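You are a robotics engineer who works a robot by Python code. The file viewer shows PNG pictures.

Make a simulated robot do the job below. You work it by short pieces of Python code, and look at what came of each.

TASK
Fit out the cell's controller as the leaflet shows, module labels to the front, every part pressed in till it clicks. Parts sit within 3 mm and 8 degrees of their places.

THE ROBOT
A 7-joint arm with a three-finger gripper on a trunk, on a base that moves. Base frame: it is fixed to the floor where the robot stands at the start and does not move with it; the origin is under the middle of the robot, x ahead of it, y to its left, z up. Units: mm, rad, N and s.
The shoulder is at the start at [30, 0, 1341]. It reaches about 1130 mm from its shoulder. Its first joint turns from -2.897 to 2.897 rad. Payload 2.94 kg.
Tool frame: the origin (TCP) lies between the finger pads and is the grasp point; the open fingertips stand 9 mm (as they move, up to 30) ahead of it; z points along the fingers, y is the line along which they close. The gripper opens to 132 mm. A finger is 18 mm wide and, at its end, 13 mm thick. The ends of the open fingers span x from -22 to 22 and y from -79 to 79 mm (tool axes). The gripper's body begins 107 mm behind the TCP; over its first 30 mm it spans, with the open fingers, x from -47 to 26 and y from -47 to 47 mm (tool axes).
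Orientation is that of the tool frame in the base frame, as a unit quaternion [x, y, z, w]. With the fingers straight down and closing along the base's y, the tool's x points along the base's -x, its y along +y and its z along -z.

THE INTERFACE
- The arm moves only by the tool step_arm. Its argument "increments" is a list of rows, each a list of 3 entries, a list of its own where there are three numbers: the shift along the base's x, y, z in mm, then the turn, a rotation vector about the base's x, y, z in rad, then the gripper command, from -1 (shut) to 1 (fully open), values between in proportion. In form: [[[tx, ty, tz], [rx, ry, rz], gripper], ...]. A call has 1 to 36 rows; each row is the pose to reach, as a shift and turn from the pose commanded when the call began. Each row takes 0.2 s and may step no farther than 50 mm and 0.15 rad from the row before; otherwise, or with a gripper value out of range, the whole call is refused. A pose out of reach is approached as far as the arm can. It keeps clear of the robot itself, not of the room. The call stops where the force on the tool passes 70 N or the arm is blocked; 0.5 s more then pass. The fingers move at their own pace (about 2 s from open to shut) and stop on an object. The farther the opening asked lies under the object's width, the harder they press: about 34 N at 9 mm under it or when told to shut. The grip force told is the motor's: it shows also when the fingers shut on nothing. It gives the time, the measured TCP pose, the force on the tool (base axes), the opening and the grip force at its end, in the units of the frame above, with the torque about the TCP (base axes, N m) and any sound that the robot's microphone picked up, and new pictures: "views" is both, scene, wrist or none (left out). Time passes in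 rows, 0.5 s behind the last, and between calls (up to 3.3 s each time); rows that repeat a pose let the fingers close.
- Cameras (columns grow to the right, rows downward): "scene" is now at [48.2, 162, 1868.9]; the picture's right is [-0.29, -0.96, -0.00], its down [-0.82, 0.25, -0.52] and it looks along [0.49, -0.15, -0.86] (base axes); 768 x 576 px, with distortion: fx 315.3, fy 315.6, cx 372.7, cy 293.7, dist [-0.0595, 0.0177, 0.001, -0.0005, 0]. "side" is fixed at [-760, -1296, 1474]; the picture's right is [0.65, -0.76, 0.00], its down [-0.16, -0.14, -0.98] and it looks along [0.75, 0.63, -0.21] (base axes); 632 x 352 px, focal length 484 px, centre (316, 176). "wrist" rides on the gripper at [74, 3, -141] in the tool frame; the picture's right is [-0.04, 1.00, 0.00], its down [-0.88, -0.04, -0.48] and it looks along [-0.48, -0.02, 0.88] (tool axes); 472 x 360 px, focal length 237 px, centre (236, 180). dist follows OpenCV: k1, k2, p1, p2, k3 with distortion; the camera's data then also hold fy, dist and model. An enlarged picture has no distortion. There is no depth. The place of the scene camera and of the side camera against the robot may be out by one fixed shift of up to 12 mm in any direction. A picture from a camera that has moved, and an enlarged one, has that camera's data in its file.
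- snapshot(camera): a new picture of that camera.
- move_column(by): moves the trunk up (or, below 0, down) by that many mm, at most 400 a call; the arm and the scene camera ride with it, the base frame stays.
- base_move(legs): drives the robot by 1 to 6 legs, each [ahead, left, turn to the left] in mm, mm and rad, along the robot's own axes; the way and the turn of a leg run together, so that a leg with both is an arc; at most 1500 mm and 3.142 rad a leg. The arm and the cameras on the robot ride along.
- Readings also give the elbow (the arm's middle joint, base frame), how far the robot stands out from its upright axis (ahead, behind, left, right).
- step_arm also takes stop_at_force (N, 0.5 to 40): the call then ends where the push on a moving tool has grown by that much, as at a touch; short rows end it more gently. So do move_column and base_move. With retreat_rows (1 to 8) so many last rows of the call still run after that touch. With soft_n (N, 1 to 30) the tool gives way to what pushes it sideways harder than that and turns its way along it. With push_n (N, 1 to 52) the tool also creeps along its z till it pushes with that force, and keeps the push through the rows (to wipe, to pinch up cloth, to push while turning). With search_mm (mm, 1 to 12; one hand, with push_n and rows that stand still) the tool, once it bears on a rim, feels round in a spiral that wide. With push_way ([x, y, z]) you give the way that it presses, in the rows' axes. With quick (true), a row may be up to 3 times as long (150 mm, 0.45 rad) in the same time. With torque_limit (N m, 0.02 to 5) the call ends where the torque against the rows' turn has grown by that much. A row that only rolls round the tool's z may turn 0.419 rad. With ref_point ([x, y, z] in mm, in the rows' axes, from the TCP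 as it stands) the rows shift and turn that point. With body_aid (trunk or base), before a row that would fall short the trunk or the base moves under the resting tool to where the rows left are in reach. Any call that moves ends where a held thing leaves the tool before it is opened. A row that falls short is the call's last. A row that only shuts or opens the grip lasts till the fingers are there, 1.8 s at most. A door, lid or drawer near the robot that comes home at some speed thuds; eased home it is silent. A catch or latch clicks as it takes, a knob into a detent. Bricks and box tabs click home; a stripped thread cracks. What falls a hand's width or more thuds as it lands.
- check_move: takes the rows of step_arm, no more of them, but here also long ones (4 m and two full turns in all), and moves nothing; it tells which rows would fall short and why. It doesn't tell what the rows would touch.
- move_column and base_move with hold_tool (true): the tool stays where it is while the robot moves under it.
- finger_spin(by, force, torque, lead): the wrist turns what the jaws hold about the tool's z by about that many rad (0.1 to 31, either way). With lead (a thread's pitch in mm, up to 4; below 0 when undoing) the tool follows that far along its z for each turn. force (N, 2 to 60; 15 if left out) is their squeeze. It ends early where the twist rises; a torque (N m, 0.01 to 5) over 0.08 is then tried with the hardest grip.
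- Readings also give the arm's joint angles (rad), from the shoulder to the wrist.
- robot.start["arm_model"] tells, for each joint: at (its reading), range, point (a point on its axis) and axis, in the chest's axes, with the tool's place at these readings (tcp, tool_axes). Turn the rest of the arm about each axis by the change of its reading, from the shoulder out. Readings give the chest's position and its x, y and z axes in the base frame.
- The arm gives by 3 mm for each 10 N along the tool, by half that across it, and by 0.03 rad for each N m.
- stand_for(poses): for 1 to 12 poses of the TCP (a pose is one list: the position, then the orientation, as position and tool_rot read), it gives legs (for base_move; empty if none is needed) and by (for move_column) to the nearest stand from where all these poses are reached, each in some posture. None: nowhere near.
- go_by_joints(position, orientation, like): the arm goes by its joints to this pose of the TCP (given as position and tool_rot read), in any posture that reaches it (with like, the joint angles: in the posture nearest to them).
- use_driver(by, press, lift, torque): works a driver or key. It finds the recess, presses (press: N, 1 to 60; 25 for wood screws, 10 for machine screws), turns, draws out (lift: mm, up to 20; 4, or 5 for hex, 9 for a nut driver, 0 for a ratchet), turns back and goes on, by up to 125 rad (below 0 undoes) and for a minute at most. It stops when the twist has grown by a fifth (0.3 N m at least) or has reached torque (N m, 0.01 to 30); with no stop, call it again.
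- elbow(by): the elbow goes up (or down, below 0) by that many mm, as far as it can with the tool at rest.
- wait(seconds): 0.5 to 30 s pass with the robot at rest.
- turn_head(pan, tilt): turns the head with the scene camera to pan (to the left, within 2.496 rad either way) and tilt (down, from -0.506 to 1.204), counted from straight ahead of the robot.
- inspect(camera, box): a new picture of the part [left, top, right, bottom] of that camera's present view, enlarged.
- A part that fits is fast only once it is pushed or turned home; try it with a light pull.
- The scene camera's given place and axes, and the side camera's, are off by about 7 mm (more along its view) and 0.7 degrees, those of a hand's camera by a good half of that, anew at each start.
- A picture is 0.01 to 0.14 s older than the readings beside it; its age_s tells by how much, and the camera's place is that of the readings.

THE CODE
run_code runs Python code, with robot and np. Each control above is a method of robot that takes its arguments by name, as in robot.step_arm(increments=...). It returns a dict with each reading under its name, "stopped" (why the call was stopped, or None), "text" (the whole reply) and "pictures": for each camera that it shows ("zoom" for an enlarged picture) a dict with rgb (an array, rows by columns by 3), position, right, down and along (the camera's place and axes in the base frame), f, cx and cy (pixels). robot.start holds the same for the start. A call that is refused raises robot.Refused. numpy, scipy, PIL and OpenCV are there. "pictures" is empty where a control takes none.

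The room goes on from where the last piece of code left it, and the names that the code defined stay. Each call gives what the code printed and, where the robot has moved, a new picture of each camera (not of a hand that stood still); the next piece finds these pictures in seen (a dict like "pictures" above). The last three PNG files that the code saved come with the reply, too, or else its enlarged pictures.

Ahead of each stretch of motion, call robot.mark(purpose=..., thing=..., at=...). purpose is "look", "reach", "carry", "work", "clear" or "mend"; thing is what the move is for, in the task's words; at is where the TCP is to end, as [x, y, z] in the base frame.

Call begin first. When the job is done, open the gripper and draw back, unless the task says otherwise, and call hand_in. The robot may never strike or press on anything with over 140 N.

Request:
begin()

```text
The code runs in /workdir/runs/start0.
time_s: 0.0
position: [185.6, -484.5, 1179.3]
tool_rot: [0.001, 1.0, 0.001, -0.001]
wrist_force: [0.1, -0.8, 0.5]
moment: [0.0, -0.02, -0.03]
gripper_width: 132.0
grasp_force: 0.0
joint angles: [1.262, 0.183, 0.389, 1.827, 0.0, 0.74, -1.262]
elbow: [90.2, -185.1, 1727.2]
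trunk travel left (down, up): [-404.0, 136.0]
robot x, y, heading: [1.2, -0.9, 0.005]
stands out: [270.0, 270.0, 270.0, 574.0]
chest position: [1.3, -3.2, 1340.5]
chest axes: [[1.0, 0.0, -0.0017], [0.0, 1.0, 0.0026], [0.0017, -0.0026, 1.0]]
head pan, tilt: [-0.298, 1.025]
at 0 s; pictures: scene, wrist, side
```

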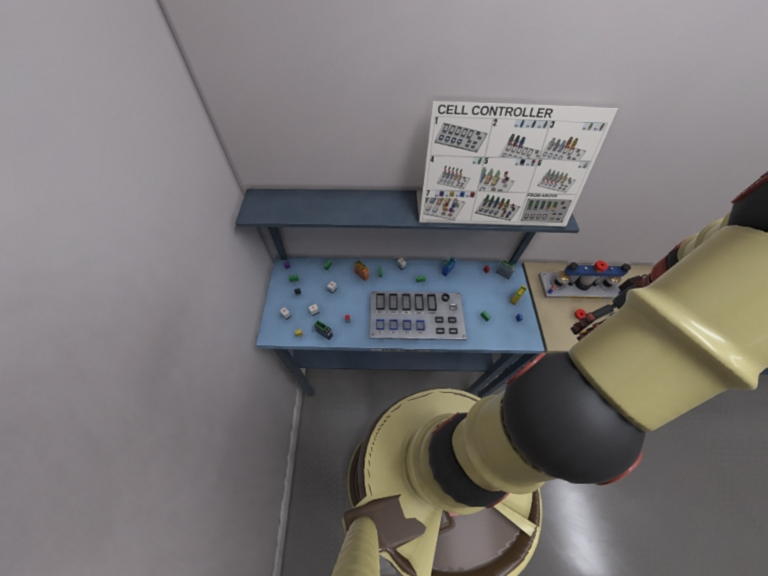

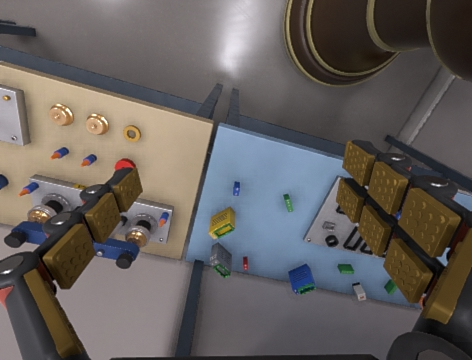

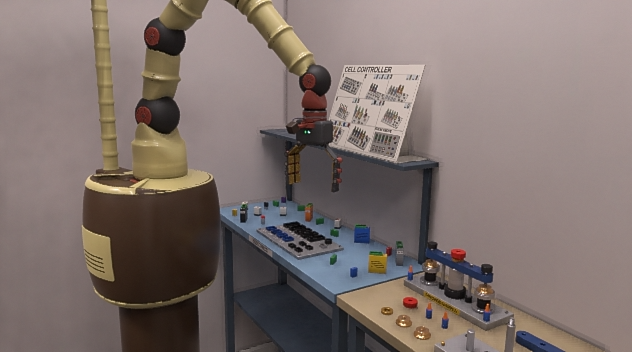

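```python
from PIL import Image
import cv2
print(robot.start.keys())
print(robot.start['text'])
for k,v in robot.start['pictures'].items():
    print(k,{a:b for a,b in v.items() if a!='rgb'})
print(robot.start['arm_model'])
def save(p,name,scale=1):
    im=Image.fromarray(np.asarray(p['rgb']).astype(np.uint8))
    if scale!=1: im=im.resize((int(im.width*scale),int(im.height*scale)),Image.LANCZOS)
    im.save(name)
r=robot.inspect(camera='scene',box=[410,90,630,235])
print(r['text'])
z=r['pictures']['zoom'];print({a:b for a,b in z.items() if a!='rgb'}, z['rgb'].shape)
save(z,'a.png')
r=robot.inspect(camera='scene',box=[250,235,550,365])
z=r['pictures']['zoom'];print({a:b for a,b in z.items() if a!='rgb'}, z['rgb'].shape)
save(z,'b.png')
```

```text
dict_keys(['stopped', 'text', 'time_s', 'position', 'tool_rot', 'wrist_force', 'moment', 'gripper_width', 'grasp_force', 'joint angles', 'elbow', 'trunk travel left (down, up)', 'robot x, y, heading', 'stands out', 'chest position', 'chest axes', 'head pan, tilt', 'pictures', 'arm_model'])
time_s: 0.0
position: [185.6, -484.5, 1179.3]
tool_rot: [0.001, 1.0, 0.001, -0.001]
wrist_force: [0.1, -0.8, 0.5]
moment: [0.0, -0.02, -0.03]
gripper_width: 132.0
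grasp_force: 0.0
joint angles: [1.262, 0.183, 0.389, 1.827, 0.0, 0.74, -1.262]
elbow: [90.2, -185.1, 1727.2]
trunk travel left (down, up): [-404.0, 136.0]
robot x, y, heading: [1.2, -0.9, 0.005]
stands out: [270.0, 270.0, 270.0, 574.0]
chest position: [1.3, -3.2, 1340.5]
chest axes: [[1.0, 0.0, -0.0017], [0.0, 1.0, 0.0026], [0.0017, -0.0026, 1.0]]
head pan, tilt: [-0.298, 1.025]
scene {'position': array([  48.2,  162. , 1868.9]), 'right': array([-0.2948, -0.9556, -0.002 ]), 'down': array([-0.8175,  0.2533, -0.5173]), 'along': array([ 0.4948, -0.1509, -0.8558]), 'f': 315.3, 'cx': 372.7, 'cy': 293.7, 'fy': 315.6, 'dist': array([-0.0595,  0.0177,  0.001 , -0.0005,  0.    ]), 'model': 'radial', 'age_s': 0.029}
wrist {'position': array([ 112. , -482.9, 1321.6]), 'right': array([0.0423, 0.9991, 0.0014]), 'down': array([ 0.8793, -0.038 ,  0.4748]), 'along': array([ 0.4744, -0.0188, -0.88  ]), 'f': 236.7, 'cx': 236.0, 'cy': 180.0, 'age_s': 0.045}
side {'position': array([ -760., -1296.,  1474.]), 'right': array([ 0.6464, -0.763 ,  0.    ]), 'down': array([-0.1611, -0.1365, -0.9775]), 'along': array([ 0.7458,  0.6319, -0.2112]), 'f': 483.6, 'cx': 316.0, 'cy': 176.0, 'age_s': 0.028}
{'at': [1.26222, 0.18239, 0.38903, 1.82823, 0.0, 0.74019, -1.26222], 'range': [[-2.86234, 2.86234], [-1.46608, 2.05949], [-0.45379, 1.65806], [0.03491, 2.56563], [-2.86234, 2.86234], [-2.00713, 2.00713], [-3.00197, 3.00197]], 'point': [[28.1, 3.0, -176.9], [27.8, 3.5, 1.1], [39.7, -34.6, 221.1], [86.8, -182.7, 387.2], [123.4, -297.1, 318.3], [181.3, -478.4, 111.9], [181.5, -478.7, 41.9]], 'axis': [[0.0017, -0.0026, -1.0], [0.9527, 0.3038, 0.0008], [0.9527, 0.3038, 0.0008], [0.9527, 0.3038, 0.0008], [0.2065, -0.6457, -0.7351], [0.9528, 0.3037, 0.0008], [0.0022, -0.0042, -1.0]], 'slides': [False, False,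 False, False, False, False, False], 'tcp': [181.9, -479.5, -156.1], 'tool_axes': [[-1.0, 0.0, -0.0022], [0.0, 1.0, -0.0042], [0.0022, -0.0042, -1.0]]}
3.29 times; it has an f, cx and cy of its own
{'position': array([  48.2,  162. , 1868.9]), 'right': array([-0.2948, -0.9556, -0.002 ]), 'down': array([-0.8175,  0.2533, -0.5173]), 'along': array([ 0.4948, -0.1509, -0.8558]), 'f': 1038.7, 'cx': -123.4, 'cy': 737.7, 'age_s': 0.029} (576, 768, 3)
{'position': array([  48.2,  162. , 1868.9]), 'right': array([-0.2948, -0.9556, -0.002 ]), 'down': array([-0.8175,  0.2533, -0.5173]), 'along': array([ 0.4948, -0.1509, -0.8558]), 'f': 793.8, 'cx': 312.1, 'cy': 272.0, 'age_s': 0.029} (576, 768, 3)
at 0 s; pictures: a.png, b.png
```

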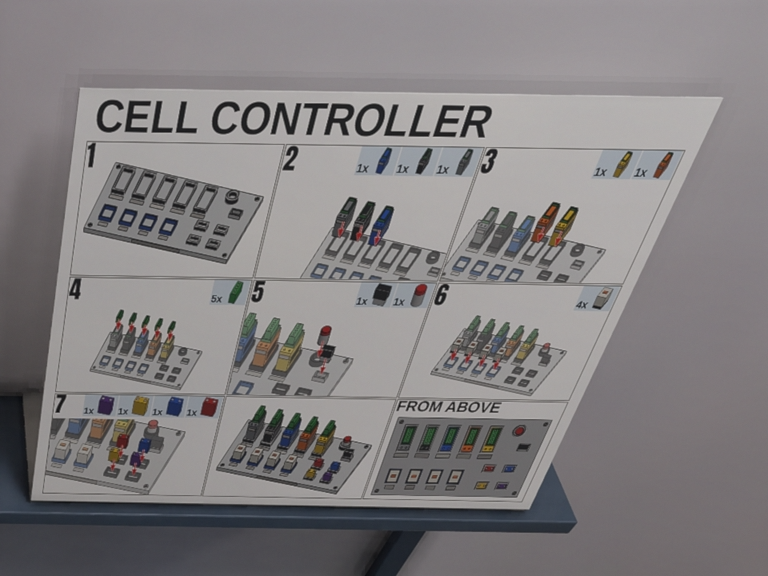

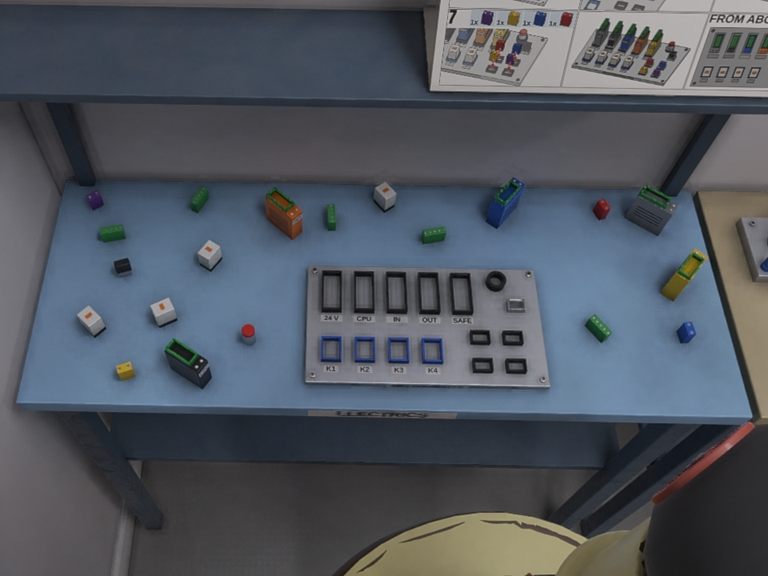

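```python
def zoom(box,name=None,cam='scene',scale=1):
    r=robot.inspect(camera=cam,box=box)
    z=r['pictures']['zoom']
    if name: save(z,name,scale)
    return z
zoom([485,112,613,168],'a.png',scale=1.5)
zoom([420,150,548,200],'b.png',scale=1.5)
zoom([415,180,590,230],'c.png',scale=1.5)
```

```text
at 0 s; pictures: a.png, b.png, c.png
```

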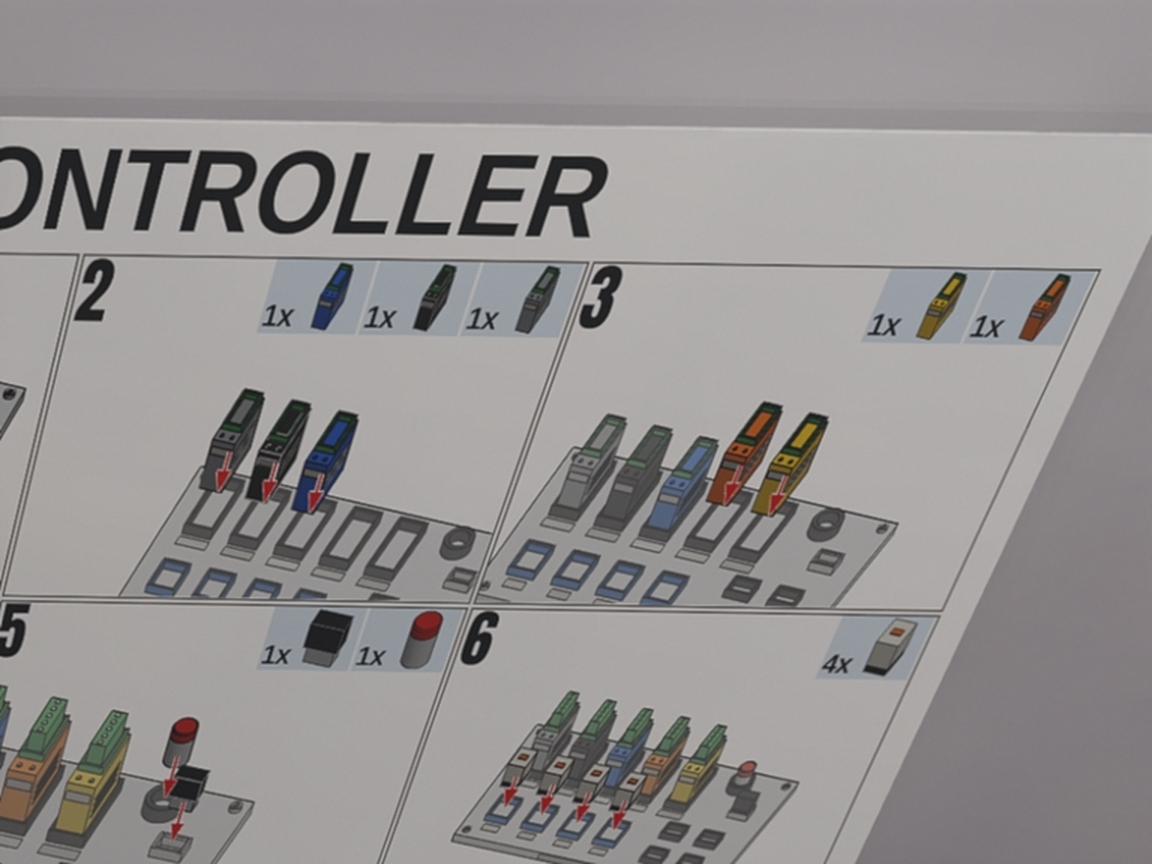

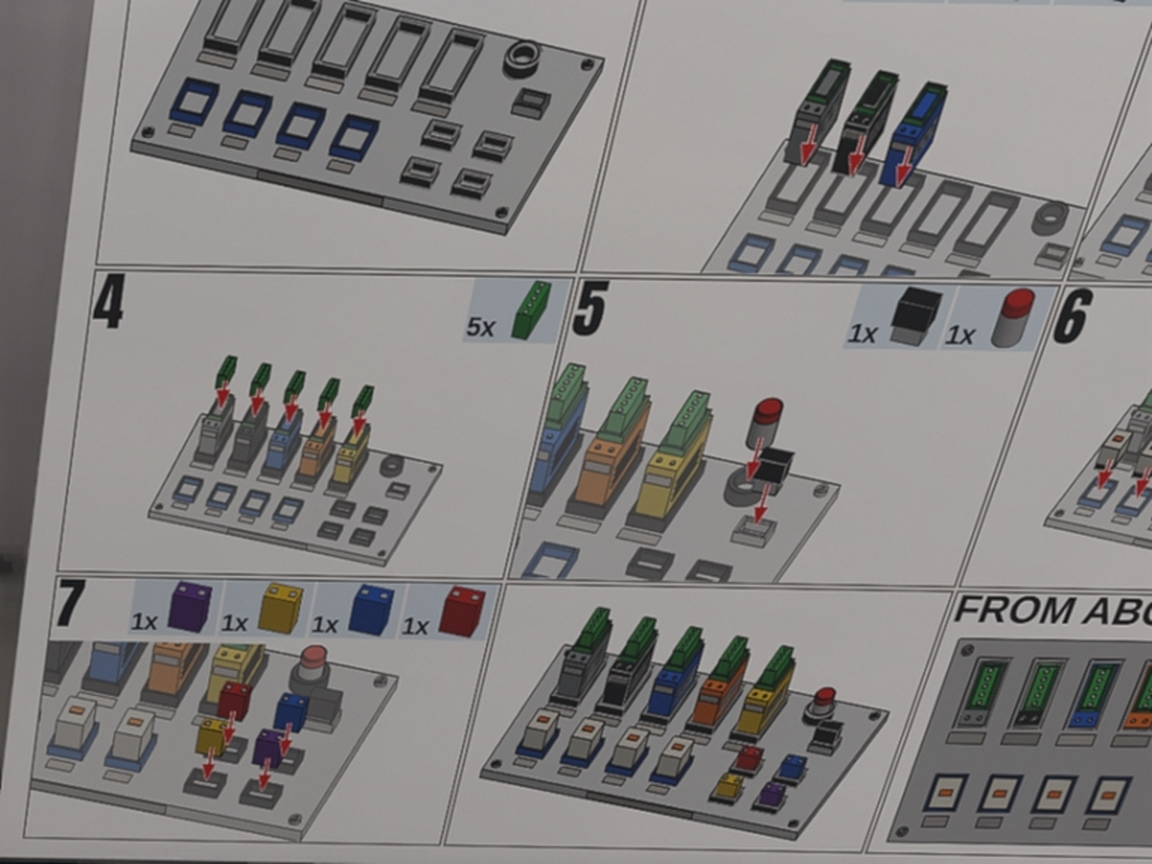

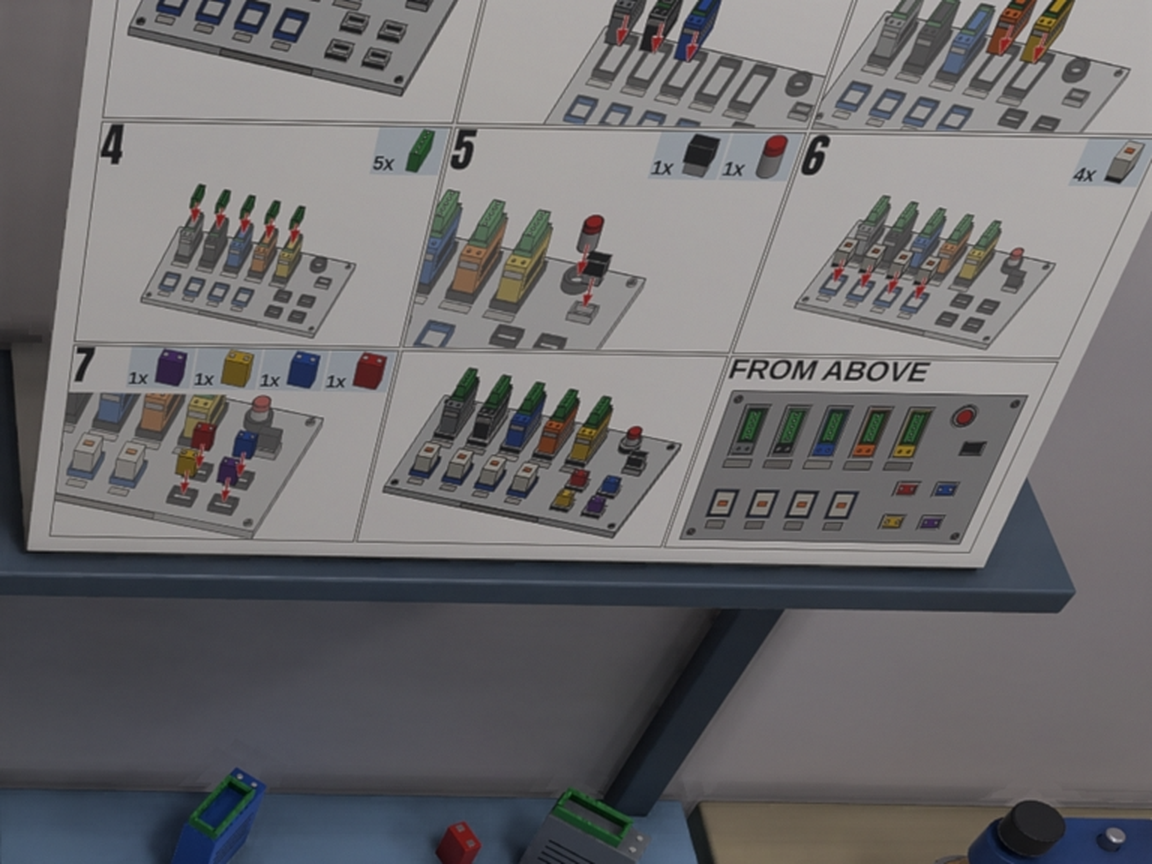

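```python
zoom([470,180,590,230],'a.png',scale=1.7)
zoom([262,250,390,346],'b.png',scale=1.7)
zoom([410,250,538,346],'c.png',scale=1.7)
```

```text
at 0 s; pictures: a.png, b.png, c.png
```

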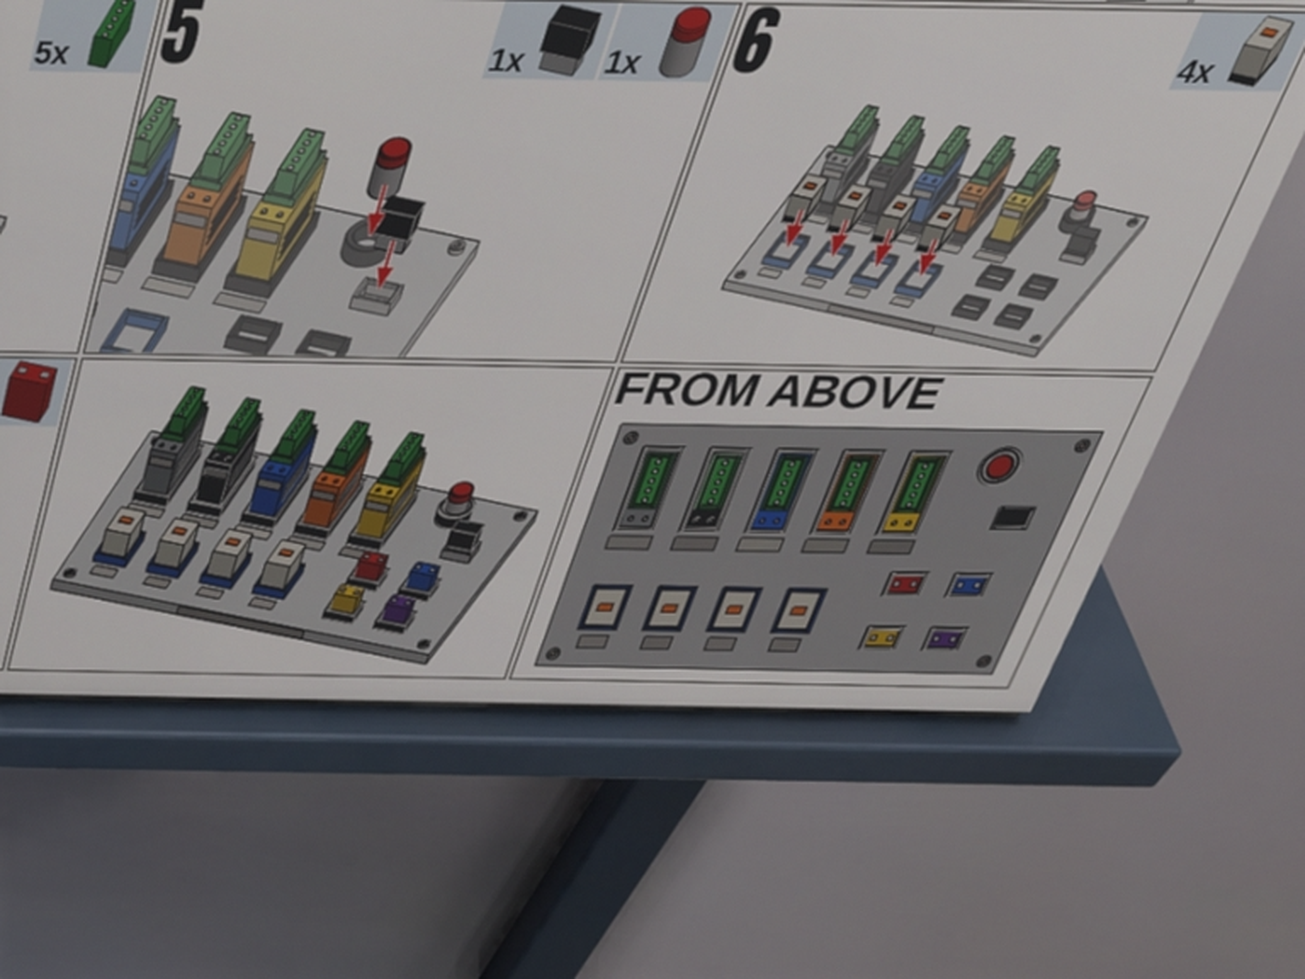

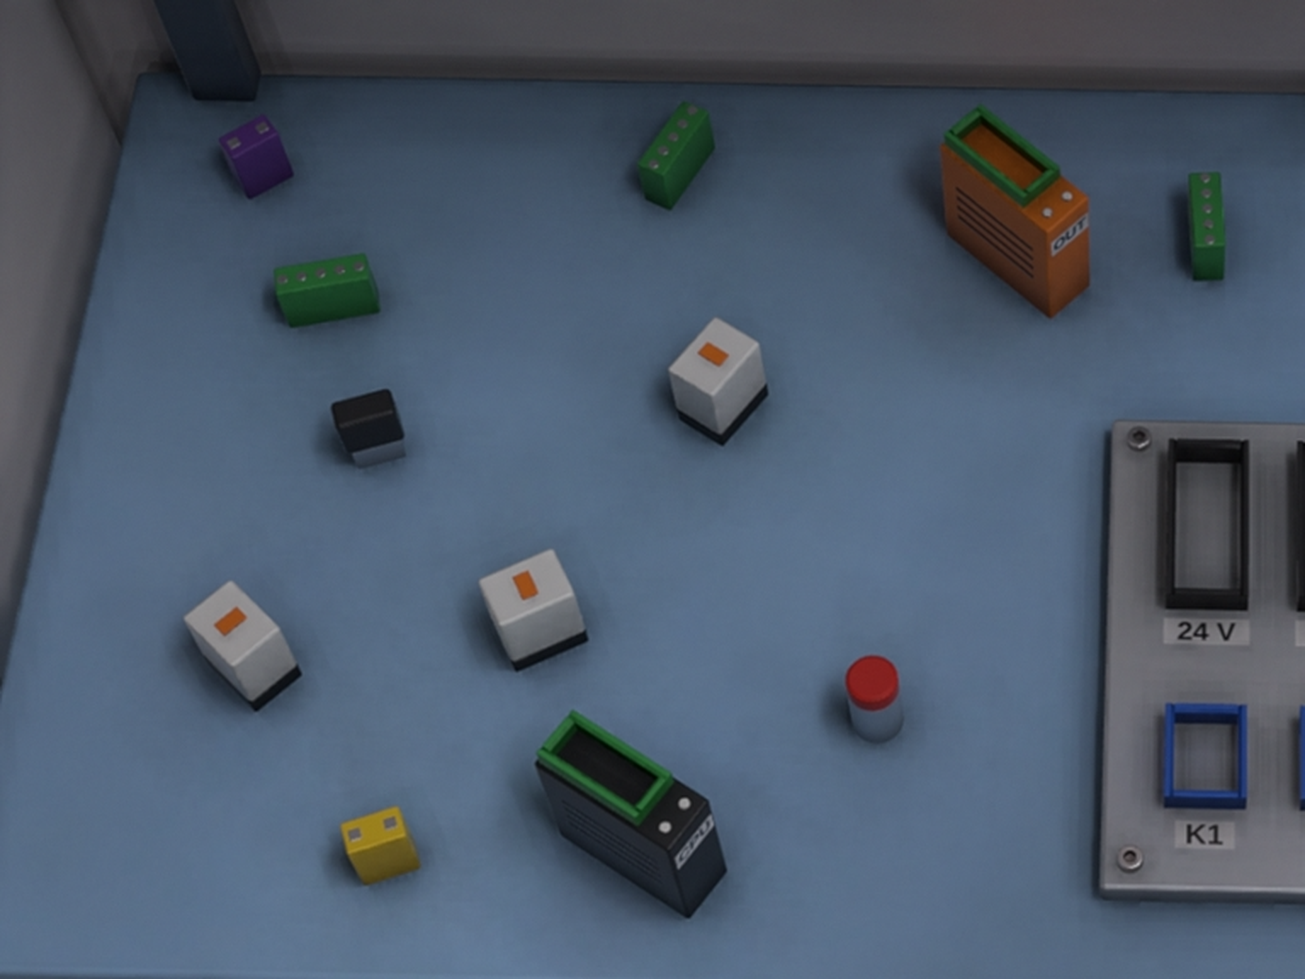

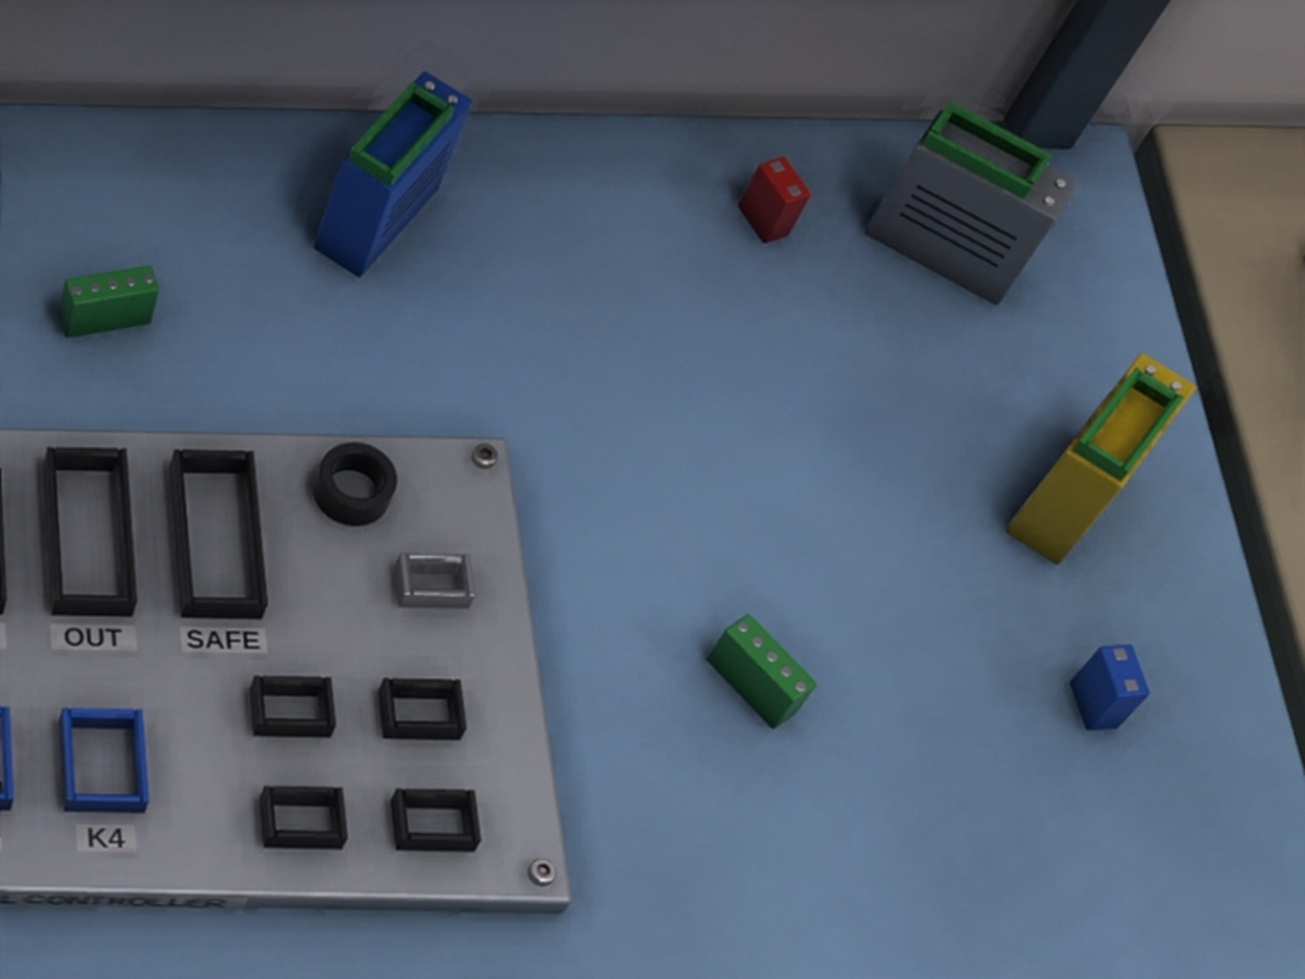

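```python
Z={}
Z['sL']=zoom([262,250,390,346])
Z['sR']=zoom([410,250,538,346])
Z['sM']=zoom([355,250,483,346],'c.png',scale=1.7)
Z['side1']=zoom([220,190,330,260],'a.png',cam='side',scale=2)
Z['side2']=zoom([305,205,420,285],'b.png',cam='side',scale=2)
for k,z in Z.items(): print(k,z['rgb'].shape,z['f'],z['cx'],z['cy'])
```

```text
sL (576, 768, 3) 1877.0 664.3 262.3
sR (576, 768, 3) 1849.4 -219.1 262.9
sM (576, 768, 3) 1877.0 105.3 262.3
side1 (352, 632, 3) 2431.6 522.2 -70.4
side2 (352, 632, 3) 2127.6 111.4 -127.6
at 0 s; pictures: c.png, a.png, b.png
```

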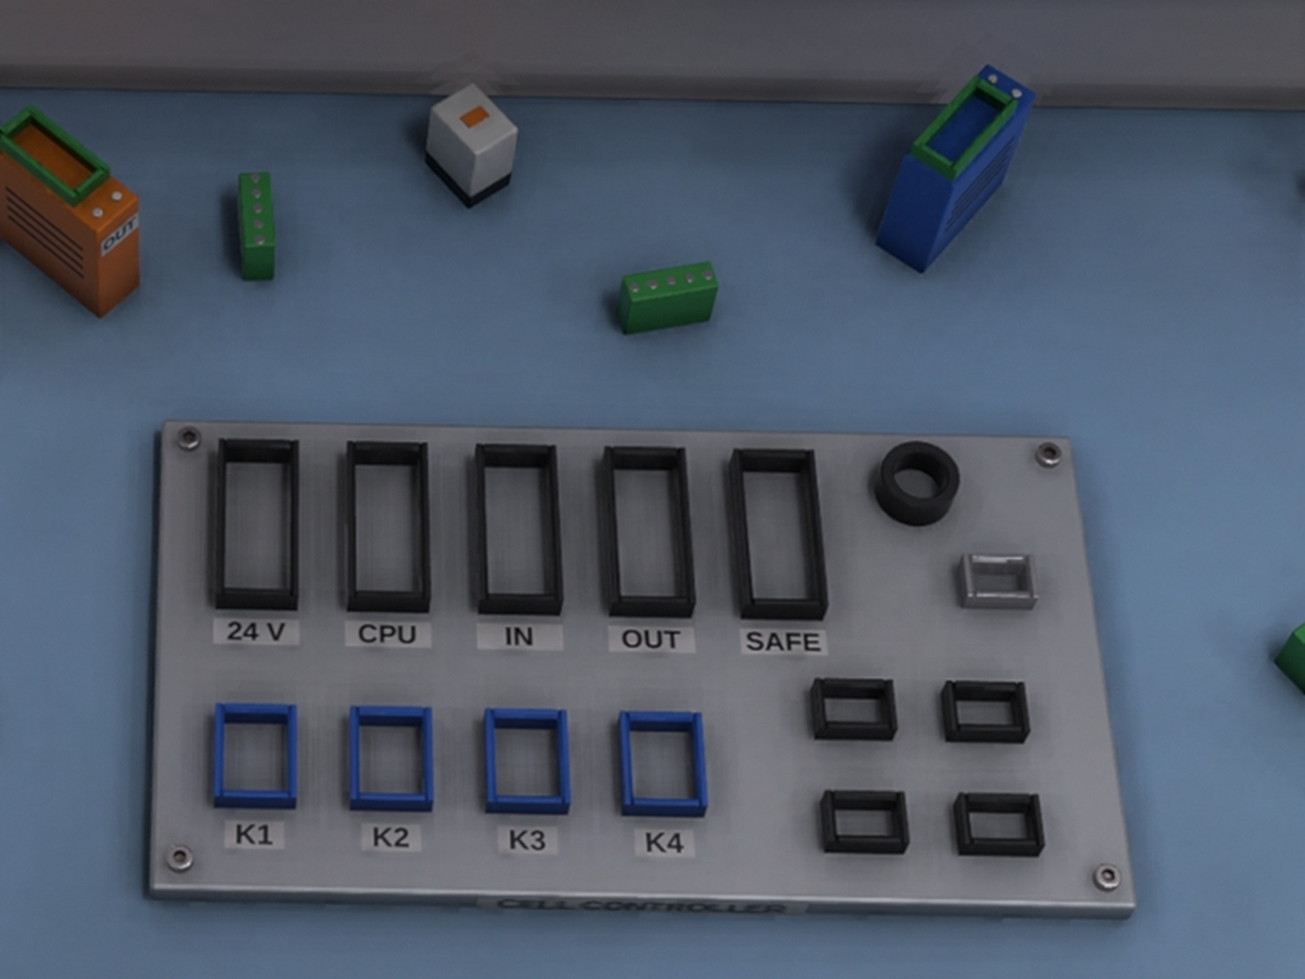

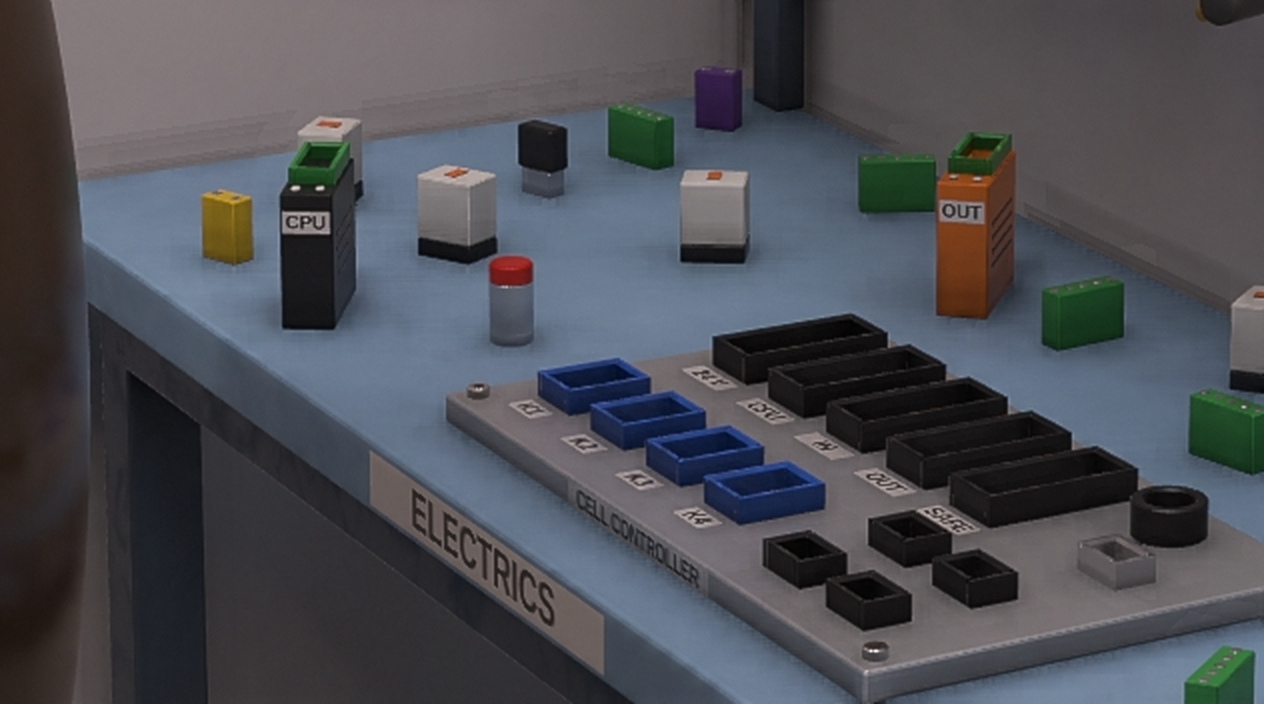

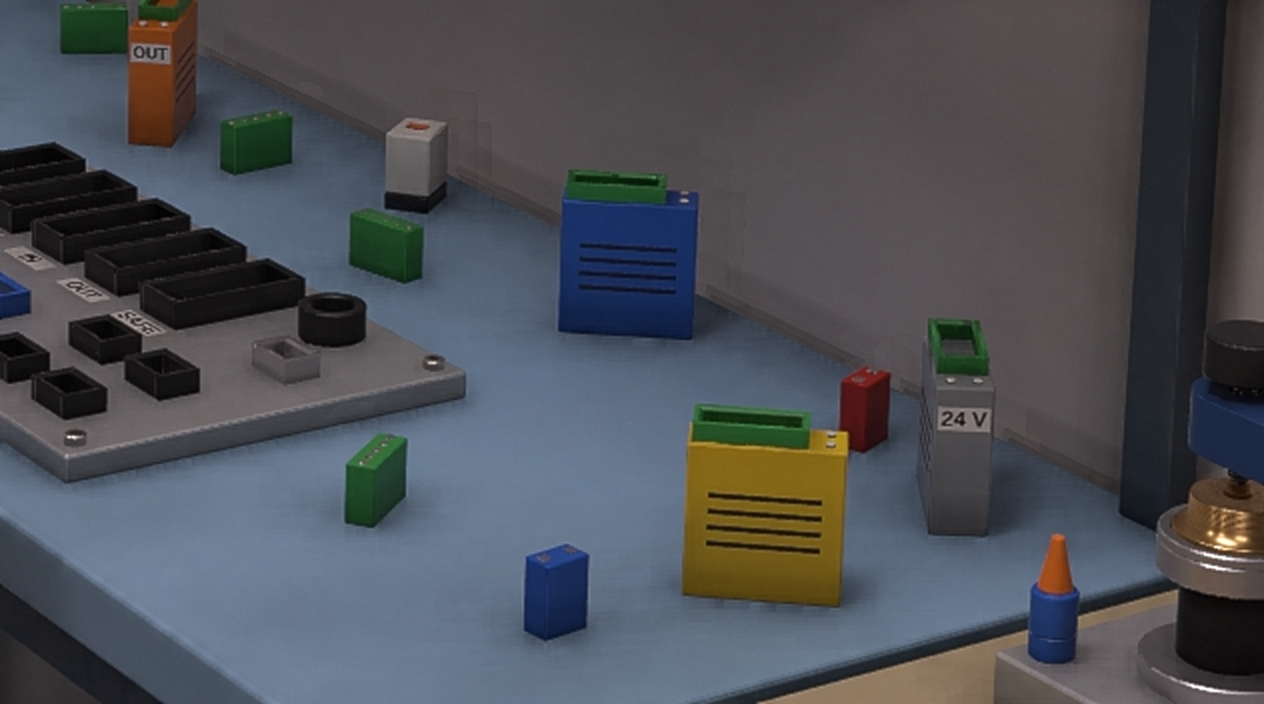

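```python
from scipy.spatial.transform import Rotation as Rot
def ray(z,u,v,s=1):
    u/=s;v/=s
    d=z['right']*(u-z['cx'])/z['f']+z['down']*(v-z['cy'])/z['f']+z['along']
    return np.array(z['position'],float),d/np.linalg.norm(d)
def tri(*rs):
    A=np.zeros((3,3));b=np.zeros(3)
    for o,d in rs:
        M=np.eye(3)-np.outer(d,d);A+=M;b+=M@o
    p=np.linalg.solve(A,b)
    return p,[float(np.linalg.norm(np.cross(p-o,d))) for o,d in rs]
def onz(r,h):
    o,d=r;return o+d*(h-o[2])/d[2]
def proj(z,p):
    q=np.asarray(p,float)-z['position']
    a=q@z['along']
    return np.stack([z['cx']+z['f']*(q@z['right'])/a, z['cy']+z['f']*(q@z['down'])/a],-1)
np.set_printoptions(precision=2,suppress=True,linewidth=150)
print(tri(ray(Z['sM'],180,857,1.7),ray(Z['side1'],478,389,2)))
print(tri(ray(Z['sM'],1107,876,1.7),ray(Z['side1'],875,650,2)))
print(tri(ray(Z['sM'],1049,453,1.7),ray(Z['side2'],433,361,2)))
print('lamp',tri(ray(Z['sL'],872,680,1.7),ray(Z['side1'],511,264,2)))
print('yel bottom corner',tri(ray(Z['sR'],1057,563,1.7),ray(Z['side2'],683,594,2)))
print('blue bottom corner',tri(ray(Z['sR'],360,275,1.7),ray(Z['side2'],559,331,2)))
print('cpu bottom corner',tri(ray(Z['sL'],689,915,1.7),ray(Z['side1'],283,327,2)))
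Z['w1']=zoom([195,170,315,290],'a.png',cam='wrist',scale=2)
Z['w2']=zoom([280,170,400,310],'b.png',cam='wrist',scale=2)
save(robot.snapshot(camera='wrist')['pictures']['wrist'],'c.png',2)
```

```text
(array([468.6 ,  33.67, 875.41]), [1.1056644939167584, 1.1056644939169211])
(array([ 370.42, -263.09,  872.98]), [0.9300838136708615, 0.930083813670633])
(array([ 527.76, -315.57,  871.98]), [0.1452391877477768, 0.14523918774817912])
lamp (array([550.26, 100.86, 893.4 ]), [1.4856941278314575, 1.4856941278313347])
yel bottom corner (array([ 429.92, -503.25,  857.19]), [0.1873951252379397, 0.1873951252380777])
blue bottom corner (array([ 622.37, -310.42,  857.63]), [0.9188679177783993, 0.9188679177782441])
cpu bottom corner (array([497.52, 181.12, 863.15]), [1.0178006853923454, 1.0178006853922672])
at 0 s; pictures: a.png, b.png, c.png
```

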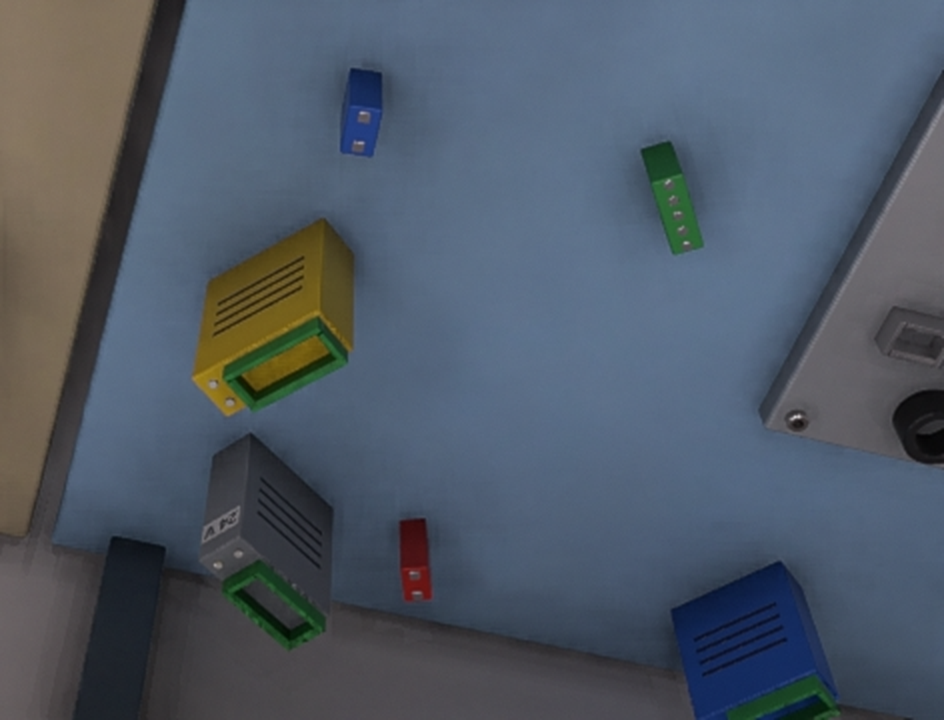

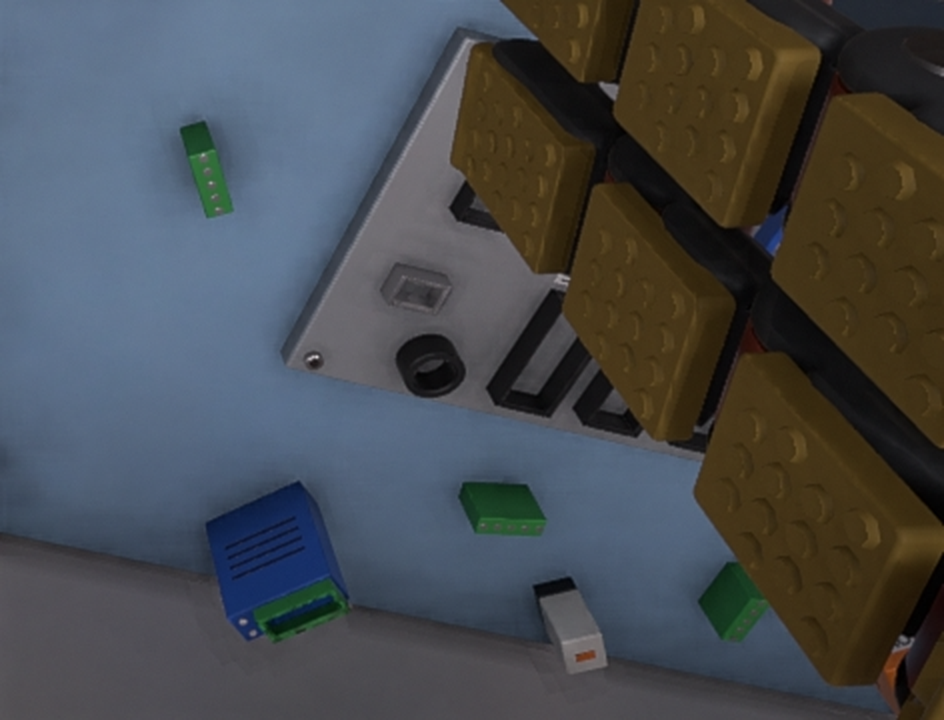

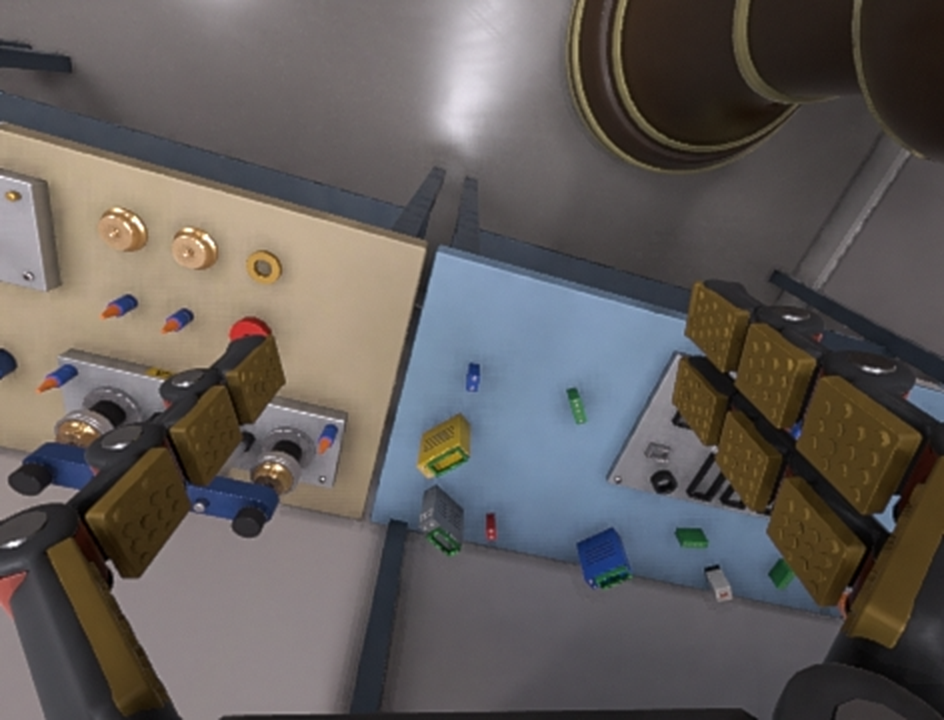

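```python
Z['side3']=zoom([350,130,455,290],'a.png',cam='side',scale=2.5)
Z['sShelfR']=zoom([490,195,600,290],'b.png',scale=1.5)
Z['side4']=zoom([250,55,360,205],'c.png',cam='side',scale=3)
```

```text
at 0 s; pictures: a.png, b.png, c.png
```

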